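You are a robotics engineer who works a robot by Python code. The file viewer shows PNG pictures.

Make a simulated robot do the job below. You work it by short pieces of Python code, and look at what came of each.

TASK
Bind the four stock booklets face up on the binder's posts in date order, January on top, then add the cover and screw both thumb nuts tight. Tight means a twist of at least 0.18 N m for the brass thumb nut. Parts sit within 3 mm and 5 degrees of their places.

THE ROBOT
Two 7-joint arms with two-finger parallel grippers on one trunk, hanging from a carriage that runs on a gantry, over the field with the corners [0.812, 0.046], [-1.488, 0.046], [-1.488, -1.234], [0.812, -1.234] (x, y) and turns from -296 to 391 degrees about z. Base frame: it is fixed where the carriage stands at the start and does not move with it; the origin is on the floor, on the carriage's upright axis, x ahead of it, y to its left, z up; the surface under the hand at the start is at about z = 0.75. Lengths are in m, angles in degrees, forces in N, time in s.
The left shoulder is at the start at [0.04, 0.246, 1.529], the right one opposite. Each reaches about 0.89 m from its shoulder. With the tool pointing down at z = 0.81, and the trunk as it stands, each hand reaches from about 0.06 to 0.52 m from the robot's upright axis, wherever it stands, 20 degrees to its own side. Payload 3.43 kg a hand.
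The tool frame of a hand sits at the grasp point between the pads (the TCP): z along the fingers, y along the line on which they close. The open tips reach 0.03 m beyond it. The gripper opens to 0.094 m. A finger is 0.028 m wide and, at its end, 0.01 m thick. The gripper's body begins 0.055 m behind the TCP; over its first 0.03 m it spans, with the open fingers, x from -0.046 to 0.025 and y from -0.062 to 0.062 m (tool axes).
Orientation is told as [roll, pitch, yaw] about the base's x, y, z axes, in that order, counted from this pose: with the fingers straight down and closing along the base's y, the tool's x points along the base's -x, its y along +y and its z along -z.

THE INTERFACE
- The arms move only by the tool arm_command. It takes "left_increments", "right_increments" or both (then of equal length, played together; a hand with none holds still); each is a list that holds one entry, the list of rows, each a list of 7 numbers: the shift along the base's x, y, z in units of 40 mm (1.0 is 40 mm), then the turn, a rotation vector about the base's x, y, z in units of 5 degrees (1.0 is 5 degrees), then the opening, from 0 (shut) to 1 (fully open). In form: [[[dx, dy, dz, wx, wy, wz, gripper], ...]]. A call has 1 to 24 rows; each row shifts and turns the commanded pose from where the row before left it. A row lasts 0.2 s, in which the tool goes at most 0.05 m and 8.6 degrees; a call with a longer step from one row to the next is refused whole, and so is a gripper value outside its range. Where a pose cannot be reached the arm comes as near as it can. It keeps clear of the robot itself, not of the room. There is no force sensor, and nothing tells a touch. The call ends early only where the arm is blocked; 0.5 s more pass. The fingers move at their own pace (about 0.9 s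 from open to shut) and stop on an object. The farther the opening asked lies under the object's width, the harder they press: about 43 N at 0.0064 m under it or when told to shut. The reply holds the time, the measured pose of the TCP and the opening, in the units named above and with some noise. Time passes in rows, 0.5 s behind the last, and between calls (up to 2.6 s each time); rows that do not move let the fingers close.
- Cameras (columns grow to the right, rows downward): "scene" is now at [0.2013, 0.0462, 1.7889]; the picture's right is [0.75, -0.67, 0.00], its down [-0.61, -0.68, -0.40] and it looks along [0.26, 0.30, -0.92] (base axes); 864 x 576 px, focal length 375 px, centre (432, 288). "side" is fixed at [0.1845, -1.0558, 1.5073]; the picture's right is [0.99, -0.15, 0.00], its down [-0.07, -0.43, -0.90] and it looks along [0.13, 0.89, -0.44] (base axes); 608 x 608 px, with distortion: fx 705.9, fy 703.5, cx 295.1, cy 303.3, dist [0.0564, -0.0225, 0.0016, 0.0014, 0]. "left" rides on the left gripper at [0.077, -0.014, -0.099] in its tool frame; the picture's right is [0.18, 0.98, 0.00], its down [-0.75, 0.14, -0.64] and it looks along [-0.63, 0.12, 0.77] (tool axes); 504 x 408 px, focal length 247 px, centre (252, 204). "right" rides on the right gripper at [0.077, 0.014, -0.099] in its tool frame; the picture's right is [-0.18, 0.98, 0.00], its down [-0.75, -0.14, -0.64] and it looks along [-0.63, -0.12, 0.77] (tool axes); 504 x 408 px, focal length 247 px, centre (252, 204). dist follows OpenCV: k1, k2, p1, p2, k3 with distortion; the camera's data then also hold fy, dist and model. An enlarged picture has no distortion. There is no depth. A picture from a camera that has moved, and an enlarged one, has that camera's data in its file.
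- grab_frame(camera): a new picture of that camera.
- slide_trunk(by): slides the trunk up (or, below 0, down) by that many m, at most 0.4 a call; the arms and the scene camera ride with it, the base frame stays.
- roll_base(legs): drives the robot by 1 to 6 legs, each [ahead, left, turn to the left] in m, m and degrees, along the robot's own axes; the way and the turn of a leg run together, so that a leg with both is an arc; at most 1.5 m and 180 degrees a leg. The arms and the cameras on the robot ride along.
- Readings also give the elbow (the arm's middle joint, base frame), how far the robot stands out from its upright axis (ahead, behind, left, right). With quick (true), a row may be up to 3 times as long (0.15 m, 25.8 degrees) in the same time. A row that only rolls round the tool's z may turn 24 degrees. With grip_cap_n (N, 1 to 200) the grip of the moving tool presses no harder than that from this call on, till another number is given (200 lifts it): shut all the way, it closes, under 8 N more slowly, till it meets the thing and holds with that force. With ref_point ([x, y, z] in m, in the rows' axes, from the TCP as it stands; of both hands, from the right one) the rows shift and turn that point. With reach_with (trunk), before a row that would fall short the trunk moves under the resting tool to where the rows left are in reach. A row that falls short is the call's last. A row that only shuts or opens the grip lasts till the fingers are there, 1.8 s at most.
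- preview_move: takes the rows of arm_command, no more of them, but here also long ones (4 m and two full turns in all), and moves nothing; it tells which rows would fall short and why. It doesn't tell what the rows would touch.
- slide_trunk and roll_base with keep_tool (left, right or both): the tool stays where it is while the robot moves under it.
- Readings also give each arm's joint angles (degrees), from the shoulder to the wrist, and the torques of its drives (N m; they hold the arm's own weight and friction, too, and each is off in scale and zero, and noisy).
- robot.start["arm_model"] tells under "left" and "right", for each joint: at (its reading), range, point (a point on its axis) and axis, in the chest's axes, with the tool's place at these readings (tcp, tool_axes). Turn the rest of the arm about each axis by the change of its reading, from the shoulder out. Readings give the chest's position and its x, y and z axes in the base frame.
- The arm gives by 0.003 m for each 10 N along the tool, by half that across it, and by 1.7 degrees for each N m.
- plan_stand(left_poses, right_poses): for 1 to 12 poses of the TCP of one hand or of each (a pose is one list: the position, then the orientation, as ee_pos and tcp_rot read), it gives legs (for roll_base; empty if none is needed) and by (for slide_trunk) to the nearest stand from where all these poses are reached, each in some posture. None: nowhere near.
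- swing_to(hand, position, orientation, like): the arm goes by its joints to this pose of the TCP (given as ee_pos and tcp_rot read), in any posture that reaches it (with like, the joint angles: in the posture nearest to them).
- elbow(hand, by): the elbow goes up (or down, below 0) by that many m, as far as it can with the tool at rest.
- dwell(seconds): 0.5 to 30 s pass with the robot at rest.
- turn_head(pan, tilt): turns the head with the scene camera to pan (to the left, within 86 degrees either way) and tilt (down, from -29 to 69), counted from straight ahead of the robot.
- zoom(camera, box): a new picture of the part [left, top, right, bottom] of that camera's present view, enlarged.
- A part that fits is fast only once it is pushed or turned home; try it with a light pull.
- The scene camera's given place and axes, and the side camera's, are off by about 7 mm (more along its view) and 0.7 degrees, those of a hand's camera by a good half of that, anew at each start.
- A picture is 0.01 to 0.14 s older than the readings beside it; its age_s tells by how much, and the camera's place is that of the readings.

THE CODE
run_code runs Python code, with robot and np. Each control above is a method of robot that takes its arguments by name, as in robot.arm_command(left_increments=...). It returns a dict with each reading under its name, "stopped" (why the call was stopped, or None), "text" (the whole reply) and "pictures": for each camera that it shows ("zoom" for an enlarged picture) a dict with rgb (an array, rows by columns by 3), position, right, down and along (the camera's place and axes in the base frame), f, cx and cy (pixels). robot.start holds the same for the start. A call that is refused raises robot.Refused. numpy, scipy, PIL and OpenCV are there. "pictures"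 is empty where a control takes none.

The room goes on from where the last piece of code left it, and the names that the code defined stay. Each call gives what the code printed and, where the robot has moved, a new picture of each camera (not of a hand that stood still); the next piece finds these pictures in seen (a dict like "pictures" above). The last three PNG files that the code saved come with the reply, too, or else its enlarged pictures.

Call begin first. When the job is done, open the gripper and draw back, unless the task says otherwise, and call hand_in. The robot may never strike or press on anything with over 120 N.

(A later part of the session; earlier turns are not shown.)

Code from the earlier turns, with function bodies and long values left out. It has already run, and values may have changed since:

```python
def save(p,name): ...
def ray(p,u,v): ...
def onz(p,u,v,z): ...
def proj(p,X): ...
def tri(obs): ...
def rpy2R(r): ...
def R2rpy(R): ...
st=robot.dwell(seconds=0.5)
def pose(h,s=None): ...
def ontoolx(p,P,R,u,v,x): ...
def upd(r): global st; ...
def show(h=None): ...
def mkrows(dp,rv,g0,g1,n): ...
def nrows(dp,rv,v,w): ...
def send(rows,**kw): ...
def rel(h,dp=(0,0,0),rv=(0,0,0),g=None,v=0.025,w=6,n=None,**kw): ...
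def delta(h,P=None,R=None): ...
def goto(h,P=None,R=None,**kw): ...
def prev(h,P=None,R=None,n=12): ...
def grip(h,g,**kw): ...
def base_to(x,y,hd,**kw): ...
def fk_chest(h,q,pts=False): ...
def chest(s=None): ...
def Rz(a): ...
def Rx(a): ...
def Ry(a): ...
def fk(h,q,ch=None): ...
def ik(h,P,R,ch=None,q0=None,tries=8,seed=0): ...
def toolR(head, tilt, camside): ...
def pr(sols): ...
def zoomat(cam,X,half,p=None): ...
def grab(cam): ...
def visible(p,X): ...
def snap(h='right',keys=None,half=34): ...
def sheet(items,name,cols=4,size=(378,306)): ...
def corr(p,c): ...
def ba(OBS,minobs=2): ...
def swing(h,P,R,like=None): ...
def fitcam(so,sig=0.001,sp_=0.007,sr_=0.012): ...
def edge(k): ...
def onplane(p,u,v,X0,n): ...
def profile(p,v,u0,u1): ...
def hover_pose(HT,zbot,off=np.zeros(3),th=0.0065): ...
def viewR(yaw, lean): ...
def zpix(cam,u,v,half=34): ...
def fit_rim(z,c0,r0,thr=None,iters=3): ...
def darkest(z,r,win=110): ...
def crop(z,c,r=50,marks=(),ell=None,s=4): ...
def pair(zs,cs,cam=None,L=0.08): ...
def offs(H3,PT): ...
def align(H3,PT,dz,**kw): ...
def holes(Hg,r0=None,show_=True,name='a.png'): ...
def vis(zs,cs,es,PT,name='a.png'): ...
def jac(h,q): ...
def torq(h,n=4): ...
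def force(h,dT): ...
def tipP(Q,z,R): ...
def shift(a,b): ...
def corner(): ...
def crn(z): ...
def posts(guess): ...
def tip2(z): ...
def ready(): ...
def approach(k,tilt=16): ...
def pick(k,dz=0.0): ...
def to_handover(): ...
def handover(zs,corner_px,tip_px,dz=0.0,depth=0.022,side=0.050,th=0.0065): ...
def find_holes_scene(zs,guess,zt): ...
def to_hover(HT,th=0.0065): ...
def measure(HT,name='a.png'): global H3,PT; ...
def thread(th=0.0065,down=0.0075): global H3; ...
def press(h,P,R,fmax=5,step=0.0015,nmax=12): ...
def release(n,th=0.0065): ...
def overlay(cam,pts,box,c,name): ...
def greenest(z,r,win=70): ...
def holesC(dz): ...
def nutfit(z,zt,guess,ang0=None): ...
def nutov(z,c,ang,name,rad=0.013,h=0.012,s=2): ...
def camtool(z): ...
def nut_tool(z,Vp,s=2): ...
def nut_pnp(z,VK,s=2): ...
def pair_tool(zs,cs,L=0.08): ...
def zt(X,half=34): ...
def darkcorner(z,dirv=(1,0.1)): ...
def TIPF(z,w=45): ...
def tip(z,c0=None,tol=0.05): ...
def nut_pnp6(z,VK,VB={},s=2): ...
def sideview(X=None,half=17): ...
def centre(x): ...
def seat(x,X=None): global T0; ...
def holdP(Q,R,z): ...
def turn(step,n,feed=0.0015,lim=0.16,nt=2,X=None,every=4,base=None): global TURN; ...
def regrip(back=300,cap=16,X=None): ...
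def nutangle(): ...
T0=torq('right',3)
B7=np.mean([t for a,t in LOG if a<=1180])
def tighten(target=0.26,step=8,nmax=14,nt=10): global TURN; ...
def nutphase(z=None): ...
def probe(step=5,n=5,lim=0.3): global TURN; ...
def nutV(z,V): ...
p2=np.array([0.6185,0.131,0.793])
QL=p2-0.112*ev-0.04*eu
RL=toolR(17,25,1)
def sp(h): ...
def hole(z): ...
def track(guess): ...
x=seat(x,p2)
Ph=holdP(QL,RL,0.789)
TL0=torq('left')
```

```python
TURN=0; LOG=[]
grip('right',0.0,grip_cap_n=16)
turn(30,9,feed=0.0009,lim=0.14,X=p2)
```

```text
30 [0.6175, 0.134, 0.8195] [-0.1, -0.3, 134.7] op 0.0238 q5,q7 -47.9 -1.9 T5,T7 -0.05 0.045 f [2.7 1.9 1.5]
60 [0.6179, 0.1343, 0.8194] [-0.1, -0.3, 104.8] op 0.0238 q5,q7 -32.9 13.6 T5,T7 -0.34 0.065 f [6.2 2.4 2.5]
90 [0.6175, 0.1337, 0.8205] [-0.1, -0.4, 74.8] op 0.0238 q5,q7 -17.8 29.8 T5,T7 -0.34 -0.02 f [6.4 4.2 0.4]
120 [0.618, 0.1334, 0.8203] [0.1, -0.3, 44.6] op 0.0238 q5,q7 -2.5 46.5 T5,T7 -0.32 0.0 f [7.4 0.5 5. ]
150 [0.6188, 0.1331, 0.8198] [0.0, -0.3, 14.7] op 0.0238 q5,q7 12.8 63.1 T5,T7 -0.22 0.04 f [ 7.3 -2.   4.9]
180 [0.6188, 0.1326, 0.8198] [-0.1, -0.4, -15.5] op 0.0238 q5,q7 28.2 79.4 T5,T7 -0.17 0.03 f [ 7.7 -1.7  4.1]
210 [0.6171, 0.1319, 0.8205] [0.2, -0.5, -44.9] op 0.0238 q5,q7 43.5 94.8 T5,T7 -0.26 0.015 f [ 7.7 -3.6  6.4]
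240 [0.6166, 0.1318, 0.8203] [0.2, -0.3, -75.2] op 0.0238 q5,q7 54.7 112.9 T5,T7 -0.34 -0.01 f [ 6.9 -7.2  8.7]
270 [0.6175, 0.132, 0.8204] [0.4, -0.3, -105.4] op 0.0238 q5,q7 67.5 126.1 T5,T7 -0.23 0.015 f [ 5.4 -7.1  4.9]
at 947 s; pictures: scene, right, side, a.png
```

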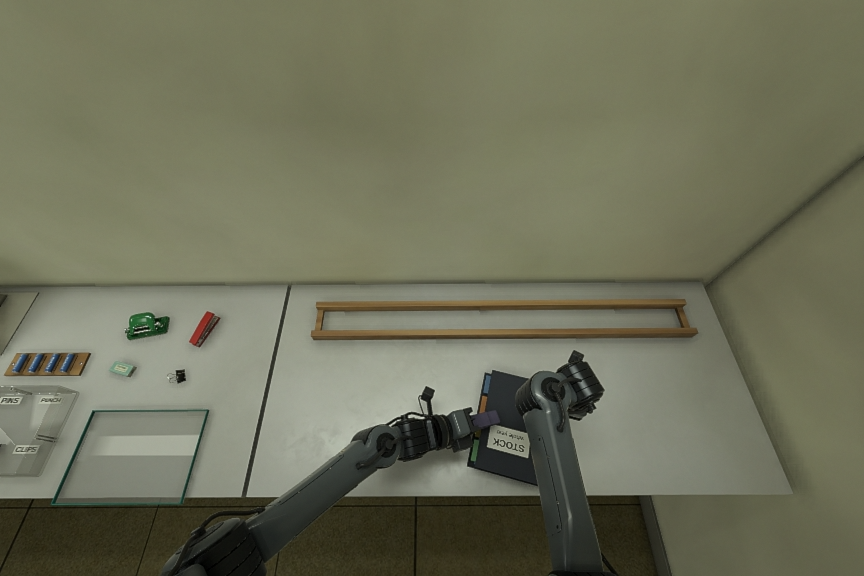

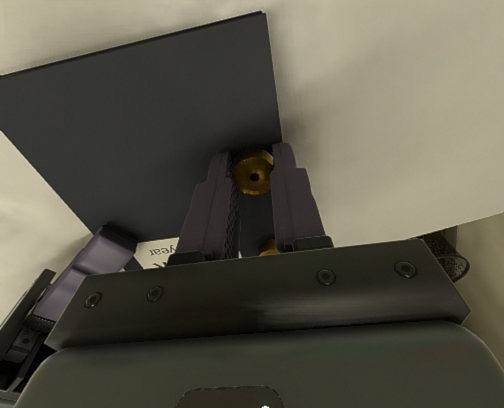

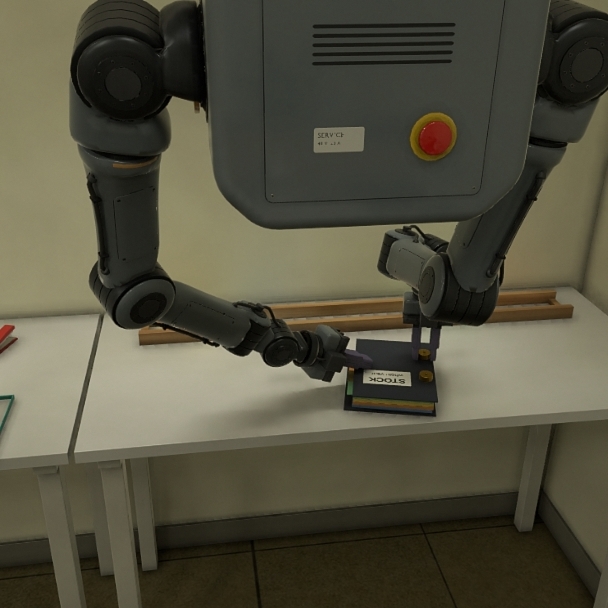

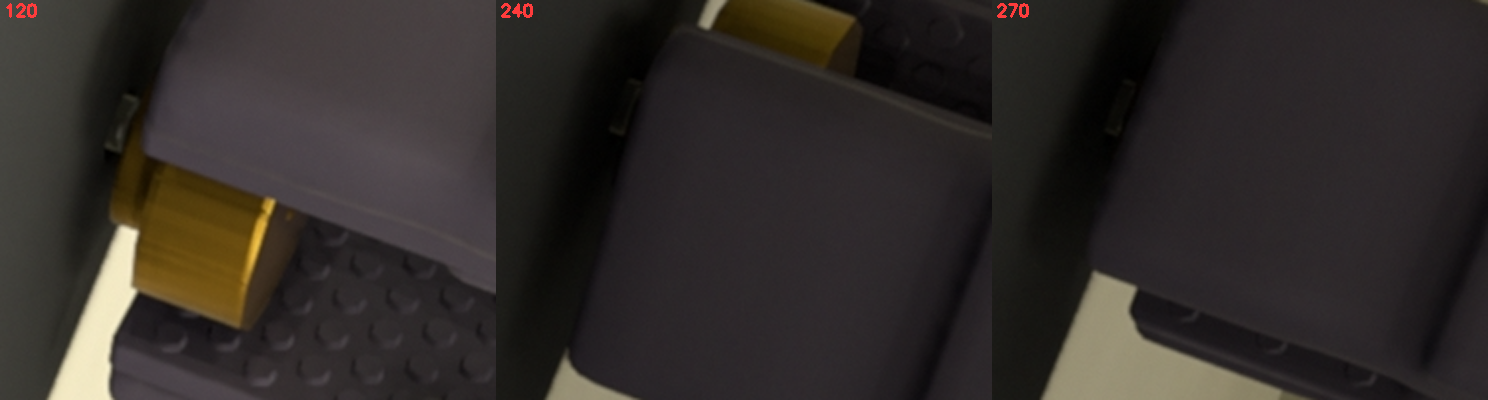

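```python
regrip(270)
zn2=nutangle(); print(nutphase(zn2))
sheet([('side',sideview(p2)),('top',zn2['rgb'])],'a.png',cols=2,size=(620,500))
```

```text
right [0.6156, 0.1332, 0.8194] [-0.1, -0.1, 165.0] op 0.0385 q [4.1, 8.4, 2.3, 80.8, -59.8, -80.4, -18.5] elb [0.6605, -0.1872, 1.0746]
7.7
at 956 s; pictures: scene, right, side, a.png
```

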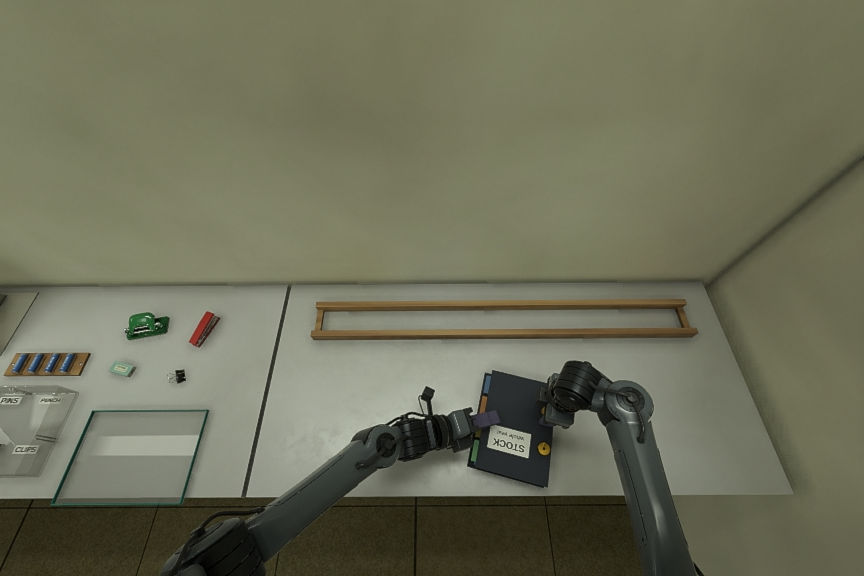

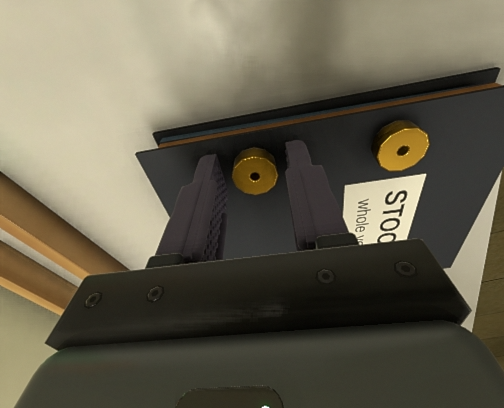

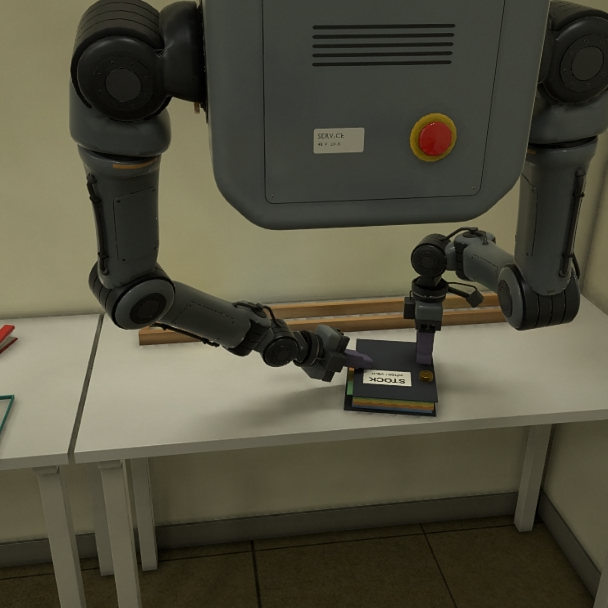

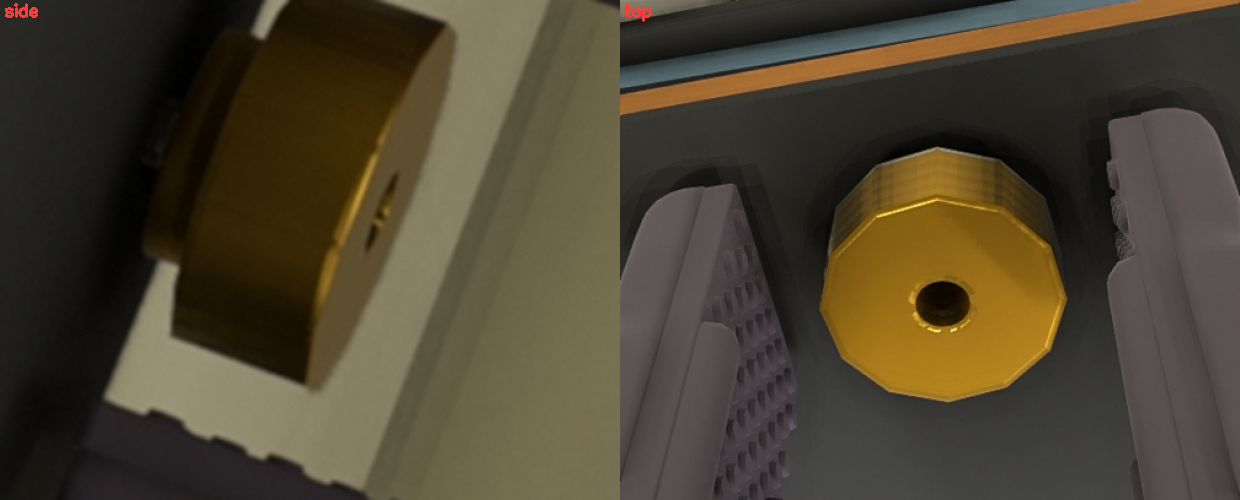

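```python
rel('right',[0.0003,0,0.0007],n=1)
T0=torq('right')
grip('right',0.0,grip_cap_n=16); show('right')
turn(30,9,feed=0.0009,lim=0.14,X=p2)
if abs(LOG[-1][1])<0.14:
    regrip(270); rel('right',[0,0,0.0007],n=1)
    zn2=nutangle(); print(nutphase(zn2))
    sheet([('side',sideview(p2)),('top',zn2['rgb'])],'b.png',cols=2,size=(620,500))
```

```text
right [0.616, 0.1333, 0.8208] [-0.1, -0.2, 164.7] op 0.0237 q [4.0, 8.1, 2.7, 81.0, -60.1, -80.8, -18.3] elb [0.658, -0.1901, 1.0755]
300 [0.6164, 0.1338, 0.8208] [-0.1, -0.1, 134.3] op 0.0237 q5,q7 -46.1 -3.5 T5,T7 0.18 0.035 f [1.2 1.6 2.8]
330 [0.6162, 0.1341, 0.8199] [-0.2, -0.2, 104.8] op 0.0237 q5,q7 -31.3 12.1 T5,T7 -0.22 -0.01 f [5.  4.5 0.6]
360 [0.6175, 0.1348, 0.8203] [0.0, -0.3, 74.8] op 0.0237 q5,q7 -16.3 28.3 T5,T7 -0.06 0.06 f [5.2 1.6 2.5]
390 [0.618, 0.1345, 0.8202] [0.2, -0.5, 44.5] op 0.0237 q5,q7 -1.0 45.1 T5,T7 -0.28 -0.01 f [7.5 1.5 2.5]
420 [0.619, 0.1334, 0.8193] [0.0, -0.4, 14.8] op 0.0237 q5,q7 14.2 61.8 T5,T7 -0.28 0.02 f [ 8.2 -1.6  4.4]
450 [0.6189, 0.1329, 0.8191] [0.0, -0.3, -15.4] op 0.0237 q5,q7 29.6 78.1 T5,T7 -0.31 0.065 f [ 7.6 -3.9  5.8]
480 [0.6177, 0.1324, 0.8201] [0.2, -0.4, -45.5] op 0.0237 q5,q7 40.5 98.1 T5,T7 -0.18 0.025 f [ 7.  -5.5  4. ]
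510 [0.6172, 0.1323, 0.8201] [0.1, -0.6, -75.1] op 0.0237 q5,q7 55.4 112.4 T5,T7 -0.29 -0.03 f [ 7.4 -6.9  6.3]
540 [0.6173, 0.132, 0.8192] [0.2, -0.2, -105.1] op 0.0237 q5,q7 67.0 126.9 T5,T7 -0.11 0.045 f [ 7.9 -6.4  5. ]
right [0.617, 0.1333, 0.8181] [0.0, -0.1, 164.7] op 0.0386 q [4.3, 8.8, 2.2, 80.4, -60.9, -79.9, -17.1] elb [0.6616, -0.1837, 1.0783]
6.3
at 984 s; pictures: scene, side, a.png, b.png
```

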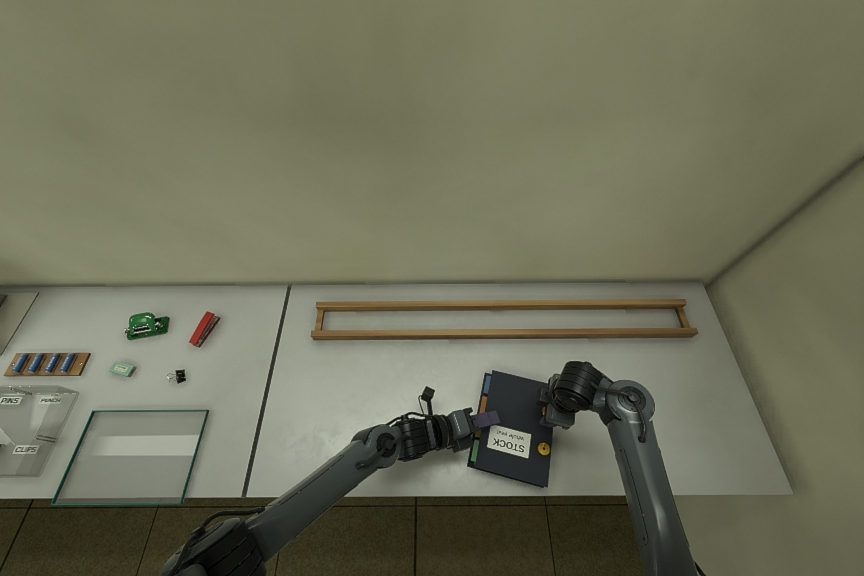

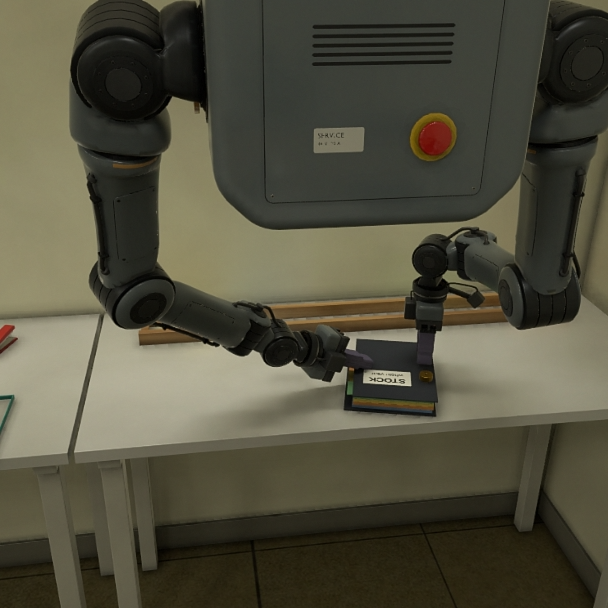

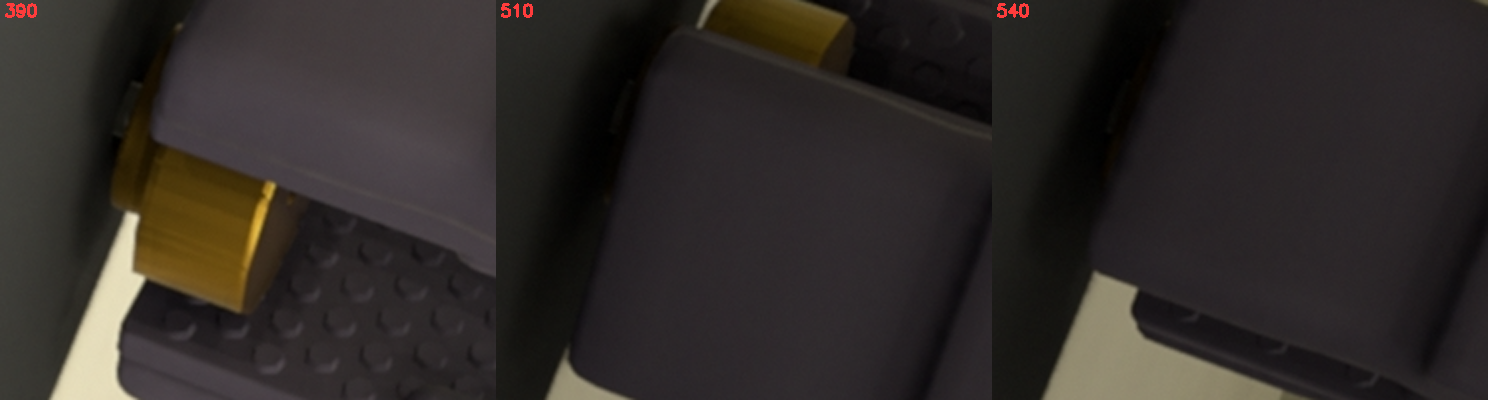

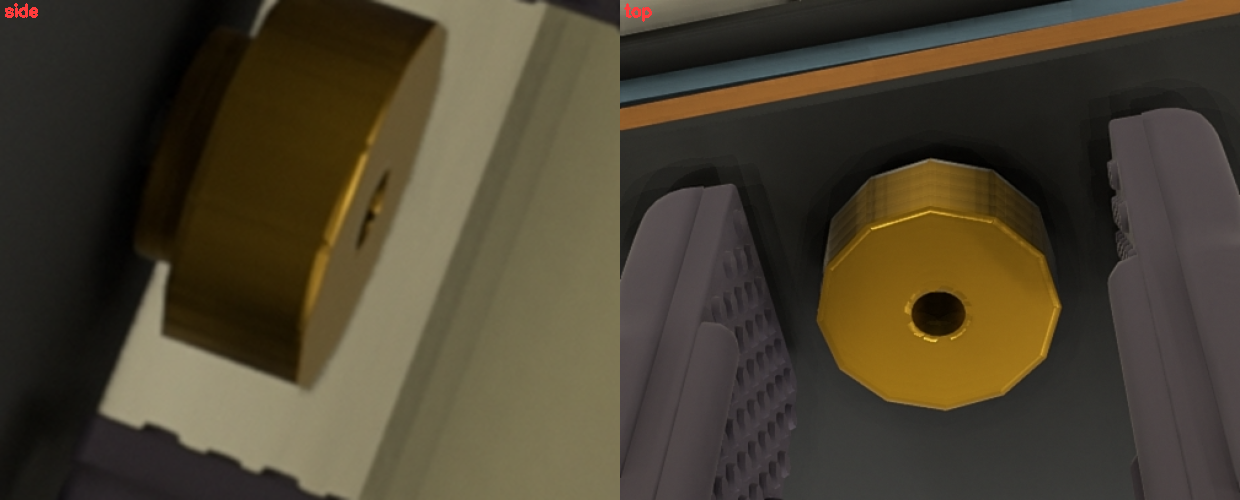

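```python
for k in range(2):
    T0=torq('right',2)
    grip('right',0.0,grip_cap_n=16); show('right')
    turn(30,9,feed=0.0009,lim=0.14,X=p2)
    if abs(LOG[-1][1])>=0.14: break
    regrip(270); rel('right',[0,0,0.0006],n=1)
    zn2=nutangle(); print(nutphase(zn2))
    sheet([('side',sideview(p2)),('top',zn2['rgb'])],'b.png',cols=2,size=(620,500))
```

```text
right [0.6169, 0.134, 0.8205] [-0.1, -0.3, 164.5] op 0.0234 q [4.2, 8.6, 2.5, 80.7, -61.0, -80.0, -17.0] elb [0.6579, -0.1883, 1.0793]
570 [0.617, 0.1341, 0.8205] [-0.1, -0.3, 134.5] op 0.0234 q5,q7 -47.5 -2.3 T5,T7 0.22 -0.055 f [ 1.  -0.7  0.5]
600 [0.6169, 0.1341, 0.8204] [0.0, -0.4, 104.4] op 0.0234 q5,q7 -32.5 13.4 T5,T7 -0.12 0.035 f [ 5.1  3.  -0.9]
630 [0.617, 0.1342, 0.8203] [0.0, -0.3, 74.6] op 0.0234 q5,q7 -17.3 29.6 T5,T7 0.08 -0.015 f [3.4 1.6 1.3]
660 [0.6171, 0.1341, 0.8203] [0.0, -0.3, 44.6] op 0.0234 q5,q7 -2.2 46.2 T5,T7 0.03 0.0 f [5.8 2.2 0.2]
690 [0.617, 0.1339, 0.8202] [-0.1, -0.4, 14.4] op 0.0234 q5,q7 13.3 63.2 T5,T7 -0.06 0.06 f [ 7.   1.2 -0.1]
720 [0.6171, 0.1336, 0.8202] [0.2, -0.3, -15.8] op 0.0234 q5,q7 28.6 79.4 T5,T7 -0.03 0.02 f [ 6.7  1.4 -0.7]
750 [0.617, 0.1335, 0.8201] [0.2, -0.5, -45.3] op 0.0234 q5,q7 43.7 94.7 T5,T7 -0.1 -0.01 f [ 7.3 -4.1  5.2]
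780 [0.6169, 0.1336, 0.8201] [0.2, -0.5, -75.5] op 0.0234 q5,q7 56.7 111.1 T5,T7 -0.19 0.02 f [ 8.  -5.9  5.6]
810 [0.6169, 0.1336, 0.8201] [0.2, -0.2, -105.3] op 0.0234 q5,q7 67.0 126.4 T5,T7 -0.24 0.03 f [ 7.3 -7.4 -1.6]
right [0.6173, 0.1327, 0.8217] [-0.1, -0.4, 164.5] op 0.0387 q [3.9, 8.3, 2.7, 80.9, -60.1, -80.3, -18.0] elb [0.6582, -0.1883, 1.0753]
6.6
right [0.6174, 0.1326, 0.8215] [0.1, -0.4, 164.6] op 0.0236 q [4.1, 8.1, 3.1, 80.7, -60.4, -80.5, -18.1] elb [0.6557, -0.1899, 1.0755]
840 [0.6175, 0.1325, 0.8214] [-0.1, -0.4, 134.6] op 0.0236 q5,q7 -46.8 -3.2 T5,T7 -0.22 0.045 f [ 2.9  4.5 -3.9]
870 [0.6175, 0.1323, 0.8214] [-0.1, -0.5, 104.9] op 0.0236 q5,q7 -31.9 12.4 T5,T7 -0.15 0.015 f [ 4.   4.  -3.3]
900 [0.6177, 0.1323, 0.8213] [0.0, -0.3, 74.5] op 0.0236 q5,q7 -16.6 29.1 T5,T7 0.07 0.025 f [2.5 2.3 0.1]
930 [0.6164, 0.131, 0.8192] [-0.1, -0.5, 44.6] op 0.0236 q5,q7 -1.5 45.7 T5,T7 -0.1 0.025 f [4.8 2.3 0.4]
960 [0.6165, 0.1309, 0.8191] [0.2, -0.3, 14.6] op 0.0236 q5,q7 13.8 62.4 T5,T7 -0.16 -0.03 f [ 5.5 -1.5  1.1]
990 [0.6163, 0.1309, 0.8191] [0.0, -0.3, -15.2] op 0.0236 q5,q7 29.2 78.8 T5,T7 -0.08 0.045 f [ 7.  -2.8  2.4]
1020 [0.6163, 0.1308, 0.819] [0.0, -0.3, -45.3] op 0.0236 q5,q7 40.9 97.4 T5,T7 -0.19 -0.03 f [ 6.  -3.9  3.3]
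1050 [0.6161, 0.1307, 0.819] [0.2, -0.3, -75.3] op 0.0236 q5,q7 55.8 111.8 T5,T7 0.28 0.04 f [ 6.  -3.1  1.3]
1080 [0.616, 0.1306, 0.8189] [0.3, -0.3, -105.7] op 0.0236 q5,q7 67.0 127.5 T5,T7 0.4 0.025 f [ 6.7 -2.8  1. ]
right [0.6171, 0.1328, 0.8204] [-0.2, -0.4, 164.6] op 0.0386 q [3.8, 8.4, 2.7, 81.1, -60.6, -80.3, -17.6] elb [0.6564, -0.1896, 1.0761]
7.0
at 1038 s; pictures: scene, side, a.png, b.png
```

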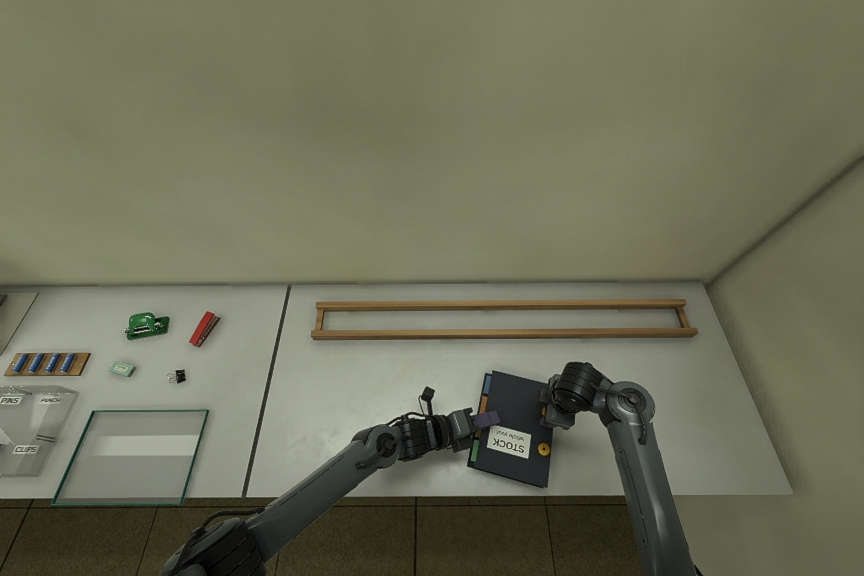

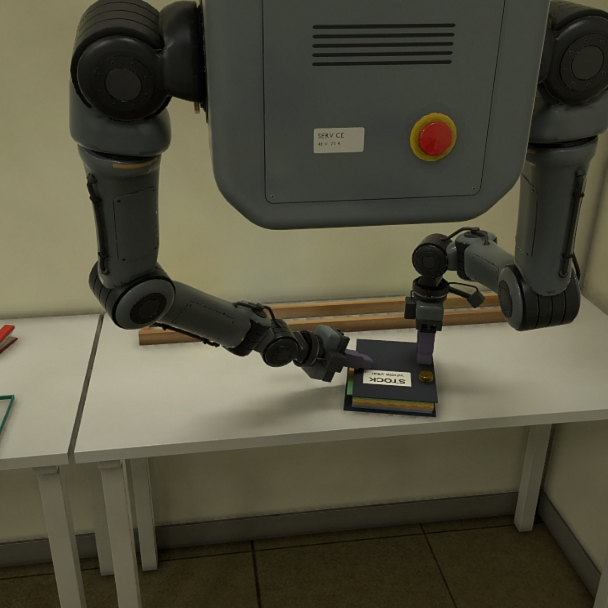

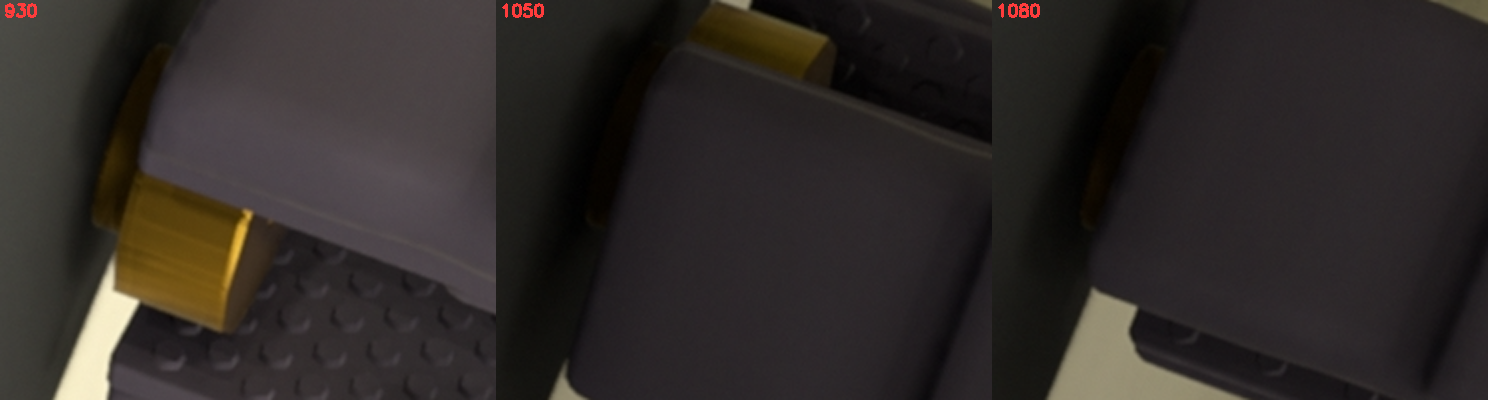

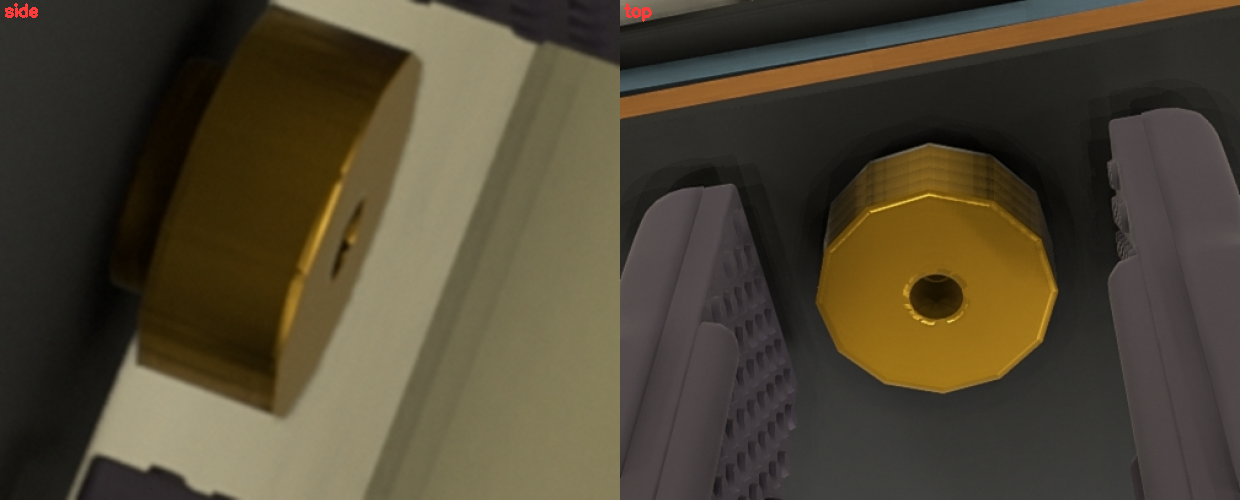

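```python
rel('right',[0,0,-0.0012],n=1)
T0=torq('right',2)
grip('right',0.0,grip_cap_n=16); show('right')
def turn2(step,n,feed=0.0009,lim=0.14):
    global TURN
    for i in range(n):
        r=rel('right',[0,0,-feed*step/360],[0,0,-step],n=max(1,int(np.ceil(step/7.5)))); TURN+=step
        a=[st['right_joint torques'][6]-B7]; upd(robot.dwell(seconds=0.5)); a.append(st['right_joint torques'][6]-B7); LOG.append((TURN,np.mean(a)))
        print(TURN,st['right_ee_pos'],st['right_tcp_rot'][2],'op',st['right_opening'],'T7',np.round(a,2),'phase',nutphase())
        if r['stopped'] or np.mean(a)>lim or st['right_joint angles'][6]>150 or st['right_opening']>0.0248: break
turn2(15,18)
save(sideview(p2),'b.png')
```

```text
right [0.6168, 0.1329, 0.8187] [0.2, -0.3, 164.5] op 0.0236 q [4.2, 8.3, 2.8, 80.6, -60.6, -80.4, -17.7] elb [0.6586, -0.1852, 1.078]
1095 [0.6168, 0.133, 0.8187] 149.5 op 0.0236 T7 [-0.13 -0.08] phase 7.0
1110 [0.6169, 0.1331, 0.8187] 134.4 op 0.0236 T7 [-0.11 -0.01] phase 6.8
1125 [0.617, 0.1331, 0.8187] 119.5 op 0.0236 T7 [ 0.04 -0.  ] phase 6.8
1140 [0.6168, 0.133, 0.8193] 104.6 op 0.0236 T7 [ 0.05 -0.04] phase 7.0
1155 [0.6169, 0.133, 0.8193] 89.6 op 0.0236 T7 [-0.09  0.06] phase 7.0
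1170 [0.617, 0.133, 0.8194] 74.3 op 0.0236 T7 [-0.05 -0.07] phase 7.0
1185 [0.617, 0.1329, 0.8194] 59.5 op 0.0236 T7 [ 0.05 -0.  ] phase 9.1
1200 [0.6169, 0.1332, 0.8194] 44.6 op 0.0236 T7 [-0.01 -0.07] phase 9.0
1215 [0.6169, 0.1331, 0.8195] 29.4 op 0.0236 T7 [0.07 0.04] phase 8.6
1230 [0.6167, 0.133, 0.8195] 14.4 op 0.0236 T7 [0.07 0.03] phase 7.8
1245 [0.6167, 0.1329, 0.8195] -0.4 op 0.0236 T7 [-0.1   0.02] phase 7.0
1260 [0.6167, 0.1328, 0.8195] -15.4 op 0.0236 T7 [0.02 0.15] phase 6.8
1275 [0.6167, 0.1329, 0.8195] -30.5 op 0.0236 T7 [-0.03  0.05] phase 6.1
1290 [0.6164, 0.1328, 0.8195] -45.6 op 0.0236 T7 [0.03 0.05] phase 6.9
1305 [0.6158, 0.1328, 0.8193] -60.4 op 0.0236 T7 [-0.03 -0.  ] phase 7.0
1320 [0.6157, 0.1326, 0.8193] -75.3 op 0.0236 T7 [0.05 0.07] phase 6.7
1335 [0.6157, 0.1327, 0.8194] -90.7 op 0.0236 T7 [0.07 0.01] phase 6.7
1350 [0.6156, 0.1327, 0.8194] -105.5 op 0.0236 T7 [0.11 0.01] phase 6.6
at 1065 s; pictures: scene, right, side, b.png
```

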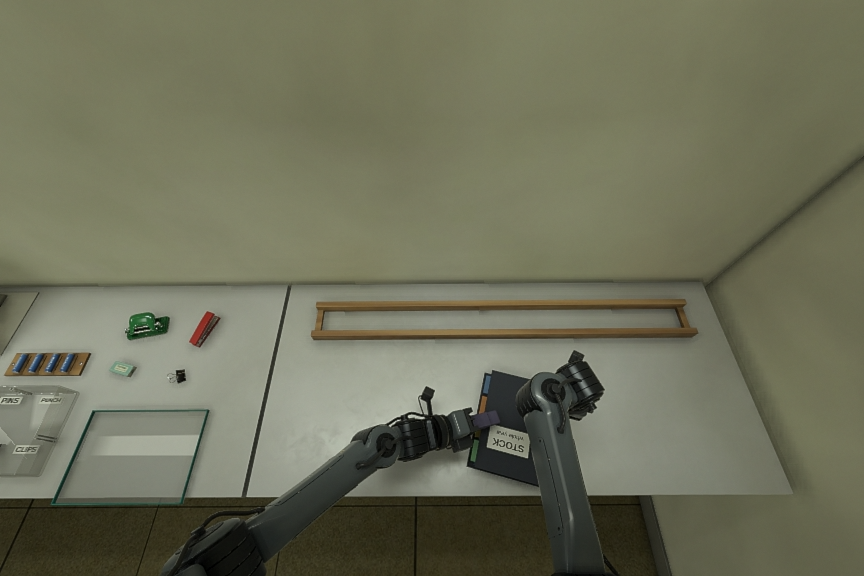

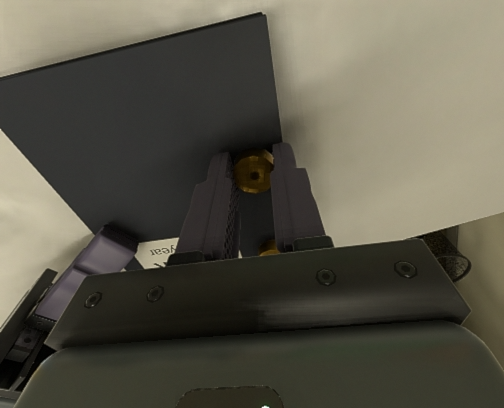

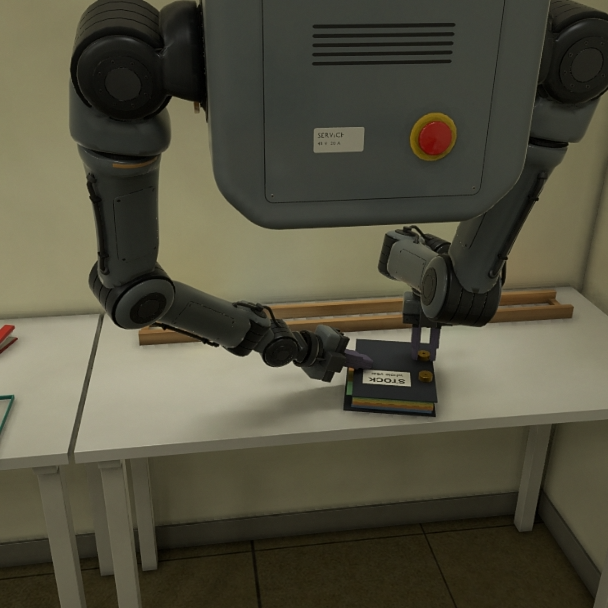

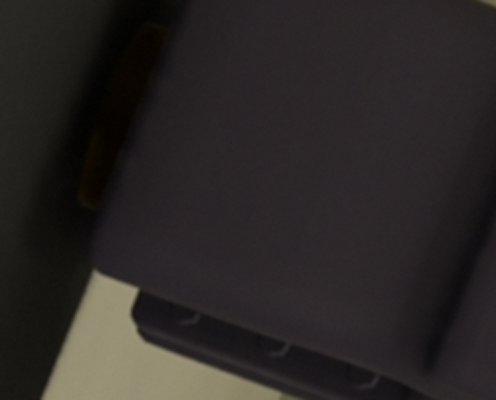

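```python
regrip(270); rel('right',[0,0,0.0003],n=1); print('phase',nutphase())
T0=torq('right',2)
grip('right',0.0,grip_cap_n=22); show('right')
turn2(10,20,lim=0.2)
save(sideview(p2),'b.png')
```

```text
right [0.6178, 0.133, 0.8207] [-0.2, -0.2, 164.5] op 0.0377 q [4.1, 8.7, 2.3, 80.8, -60.7, -80.1, -17.0] elb [0.663, -0.1881, 1.0779]
phase 6.5
right [0.6155, 0.1328, 0.822] [0.0, -0.2, 164.3] op 0.0235 q [4.0, 8.4, 2.7, 81.0, -61.0, -80.3, -16.9] elb [0.6584, -0.1908, 1.0784]
1360 [0.6155, 0.133, 0.822] 154.3 op 0.0233 T7 [-0.02  0.08] phase 6.5
1370 [0.6156, 0.1331, 0.822] 144.3 op 0.0233 T7 [ 0.08 -0.02] phase 6.5
1380 [0.6157, 0.1331, 0.822] 134.5 op 0.0233 T7 [0.05 0.11] phase 6.6
1390 [0.6158, 0.1331, 0.8219] 124.6 op 0.0233 T7 [0.1  0.07] phase 6.6
1400 [0.616, 0.1332, 0.8219] 114.7 op 0.0233 T7 [0.13 0.07] phase 6.7
1410 [0.6161, 0.1331, 0.8219] 104.3 op 0.0233 T7 [0.15 0.05] phase 6.5
1420 [0.6162, 0.1331, 0.8219] 94.7 op 0.0233 T7 [ 0.05 -0.  ] phase 6.5
1430 [0.6157, 0.1332, 0.8206] 84.7 op 0.0233 T7 [0.11 0.06] phase 6.5
1440 [0.6158, 0.1332, 0.8206] 74.6 op 0.0233 T7 [ 0.08 -0.05] phase 6.5
1450 [0.6159, 0.1331, 0.8205] 64.9 op 0.0233 T7 [0.1  0.06] phase 6.7
1460 [0.6161, 0.133, 0.8205] 54.7 op 0.0233 T7 [0.16 0.12] phase 8.0
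1470 [0.6161, 0.1329, 0.8205] 44.6 op 0.0233 T7 [0.06 0.11] phase 6.8
1480 [0.6162, 0.1329, 0.8205] 34.5 op 0.0233 T7 [ 0.11 -0.01] phase 8.6
1490 [0.6162, 0.1328, 0.8204] 24.3 op 0.0233 T7 [0.16 0.23] phase 8.5
1500 [0.6162, 0.1328, 0.8204] 14.5 op 0.0233 T7 [ 0.21 -0.02] phase 7.8
1510 [0.6168, 0.1324, 0.8211] 4.5 op 0.0233 T7 [ 0.07 -0.  ] phase 5.5
1520 [0.617, 0.1323, 0.8211] -5.2 op 0.0233 T7 [0.4  0.14] phase 6.0
at 1097 s; pictures: scene, right, side, b.png
```

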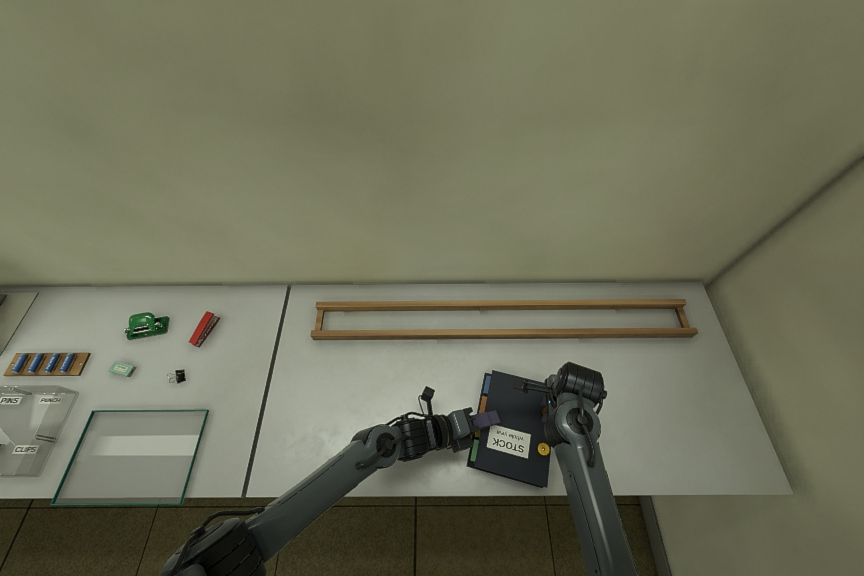

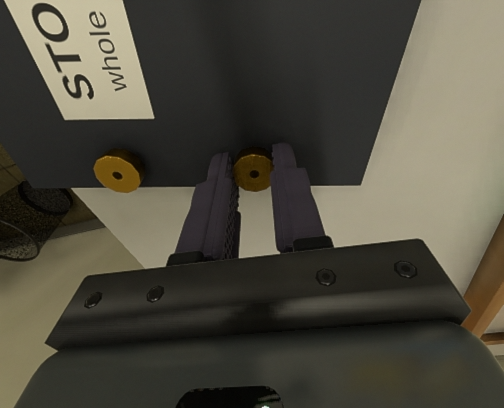

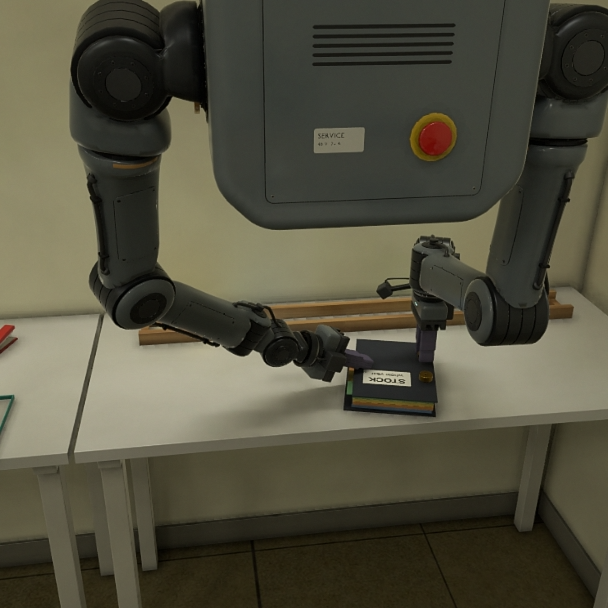

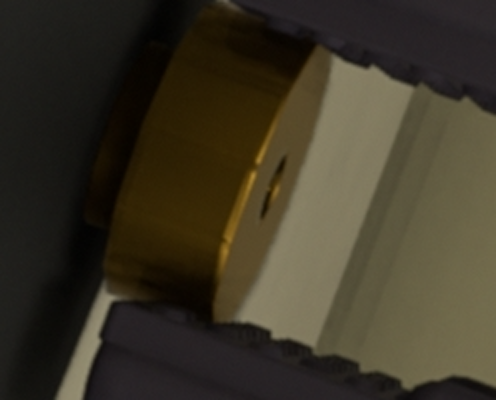

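```python
probe(step=5,n=6,lim=0.33)
```

```text
1525 T [0.28 0.17 0.06] dt 1.0 yaw -9.9 -10.5 op 0.0233 phase 6.0
1530 T [0.16 0.14 0.03] dt 1.0 yaw -15.0 -15.2 op 0.0233 phase 5.7
1535 T [ 0.28  0.1  -0.07] dt 1.0 yaw -19.8 -20.4 op 0.0233 phase 5.9
1540 T [0.26 0.15 0.14] dt 1.0 yaw -24.9 -25.2 op 0.0233 phase 6.1
1545 T [0.19 0.17 0.12] dt 1.0 yaw -29.7 -30.2 op 0.0233 phase 4.2
1550 T [0.21 0.12 0.11] dt 1.0 yaw -34.7 -35.5 op 0.0233 phase 3.4
at 1106 s; pictures: scene, right, side, 1979_zoom.png, 1983_zoom.png, 1987_zoom.png
```

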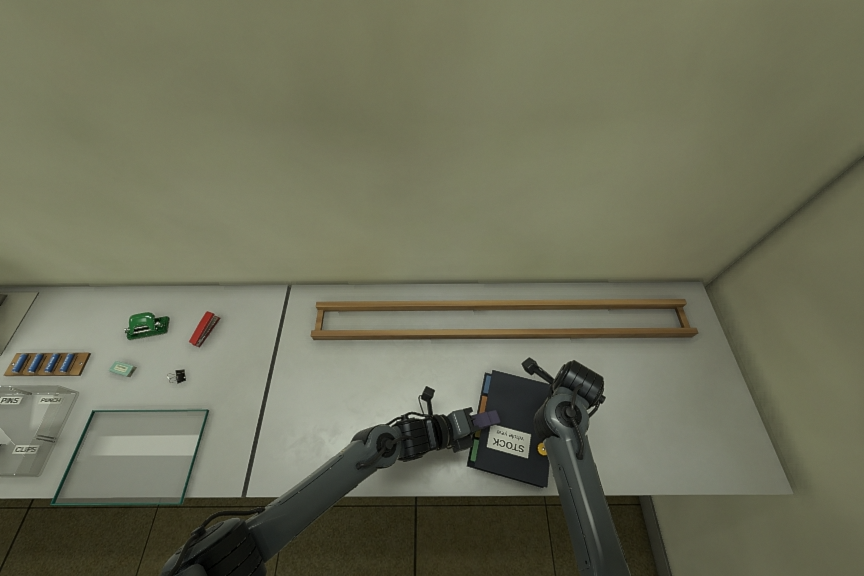

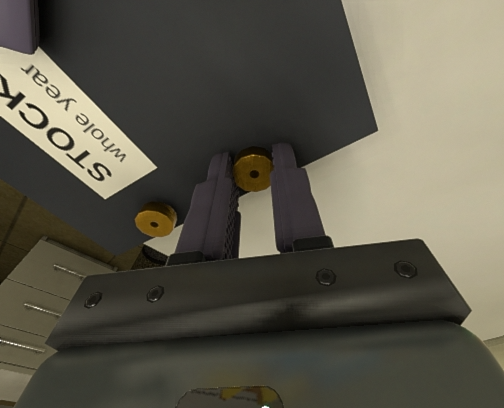

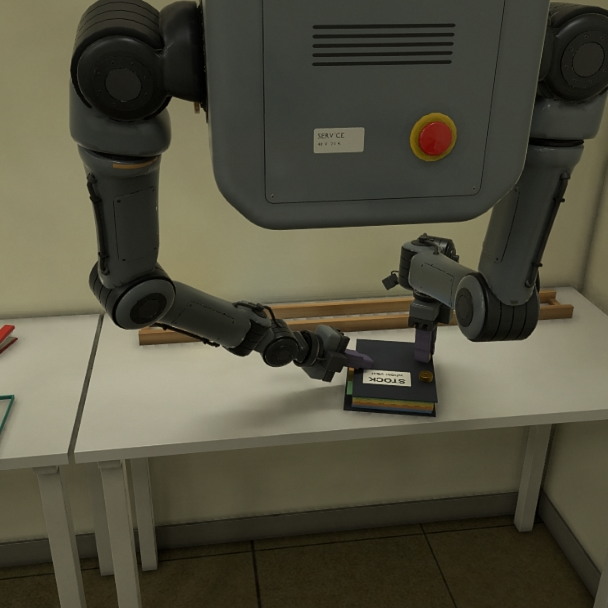

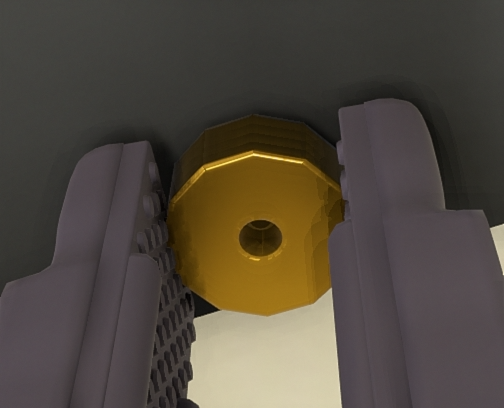

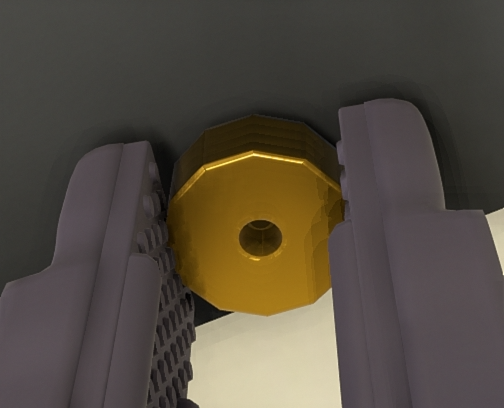

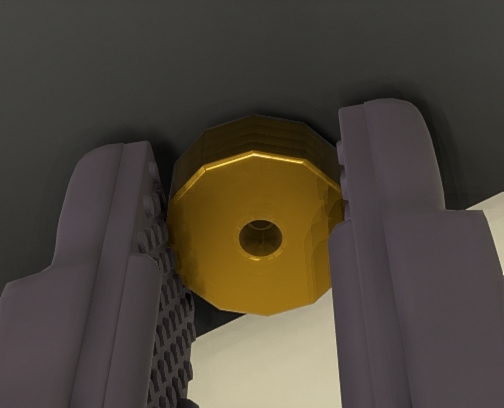

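```python
grip('right',0.0,grip_cap_n=28); show('right')
probe(step=5,n=7,lim=0.36)
save(sideview(p2),'b.png')
```

```text
right [0.6168, 0.1323, 0.821] [0.0, -0.5, -35.5] op 0.0233 q [0.4, -3.0, -2.9, 85.0, 38.6, -84.7, 89.8] elb [0.5868, -0.2113, 1.0712]
1555 T [0.1  0.19 0.16] dt 1.0 yaw -40.0 -40.5 op 0.0232 phase 4.5
1560 T [0.29 0.03 0.11] dt 1.0 yaw -44.9 -45.4 op 0.0232 phase 6.2
1565 T [ 0.2   0.13 -0.02] dt 1.0 yaw -49.8 -50.3 op 0.0232 phase 5.8
1570 T [0.26 0.16 0.08] dt 1.0 yaw -55.0 -55.7 op 0.0233 phase 5.9
1575 T [0.22 0.16 0.01] dt 1.0 yaw -60.1 -60.5 op 0.0233 phase 6.9
1580 T [0.29 0.13 0.04] dt 1.0 yaw -65.0 -65.4 op 0.0233 phase 5.9
1585 T [0.3  0.1  0.07] dt 1.0 yaw -69.8 -70.2 op 0.0233 phase 5.8
at 1117 s; pictures: scene, right, side, b.png
```

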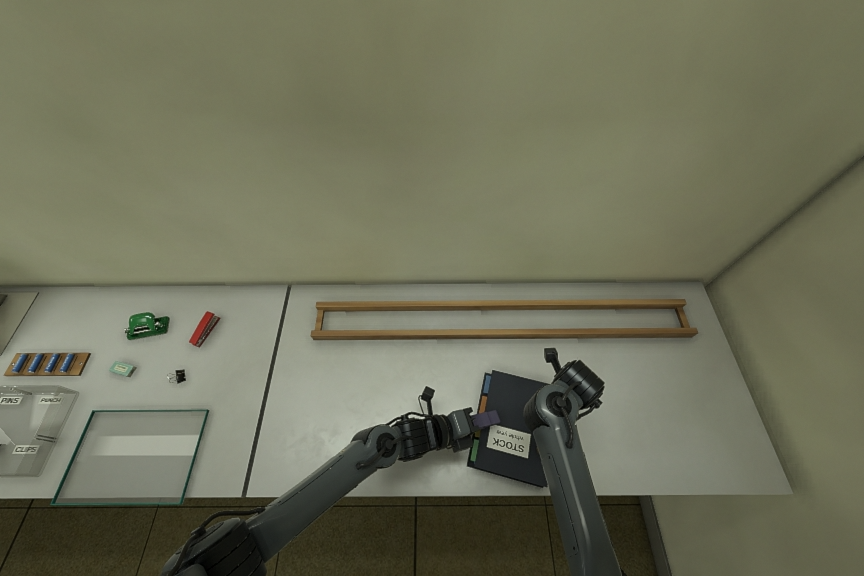

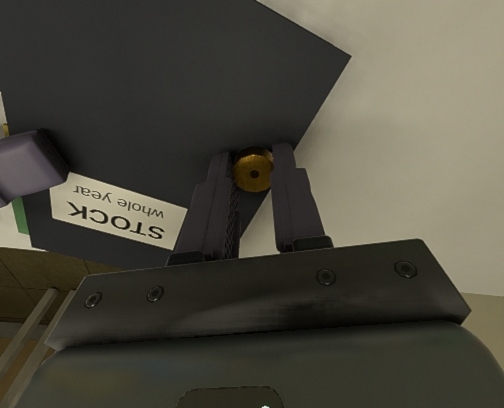

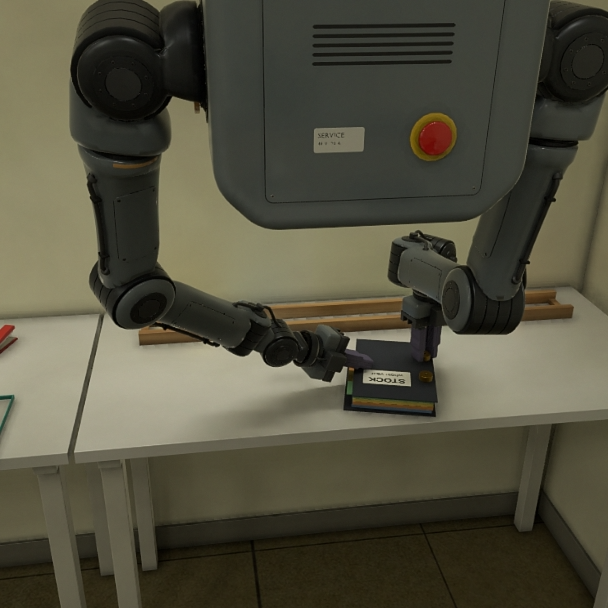

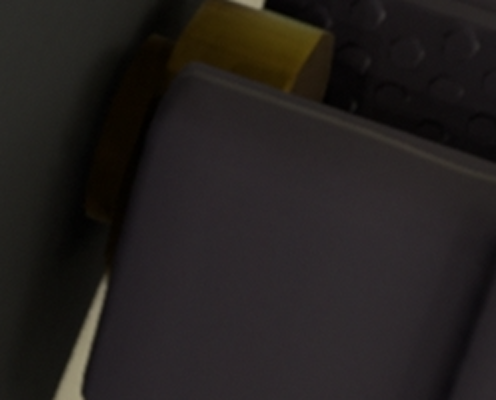

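```python
probe(step=5,n=7,lim=0.40)
save(sideview(p2),'b.png')
```

```text
1590 T [0.43 0.39 0.3 ] dt 1.0 yaw -74.5 -74.5 op 0.0233 phase 4.9
at 1119 s; pictures: scene, right, side, b.png
```

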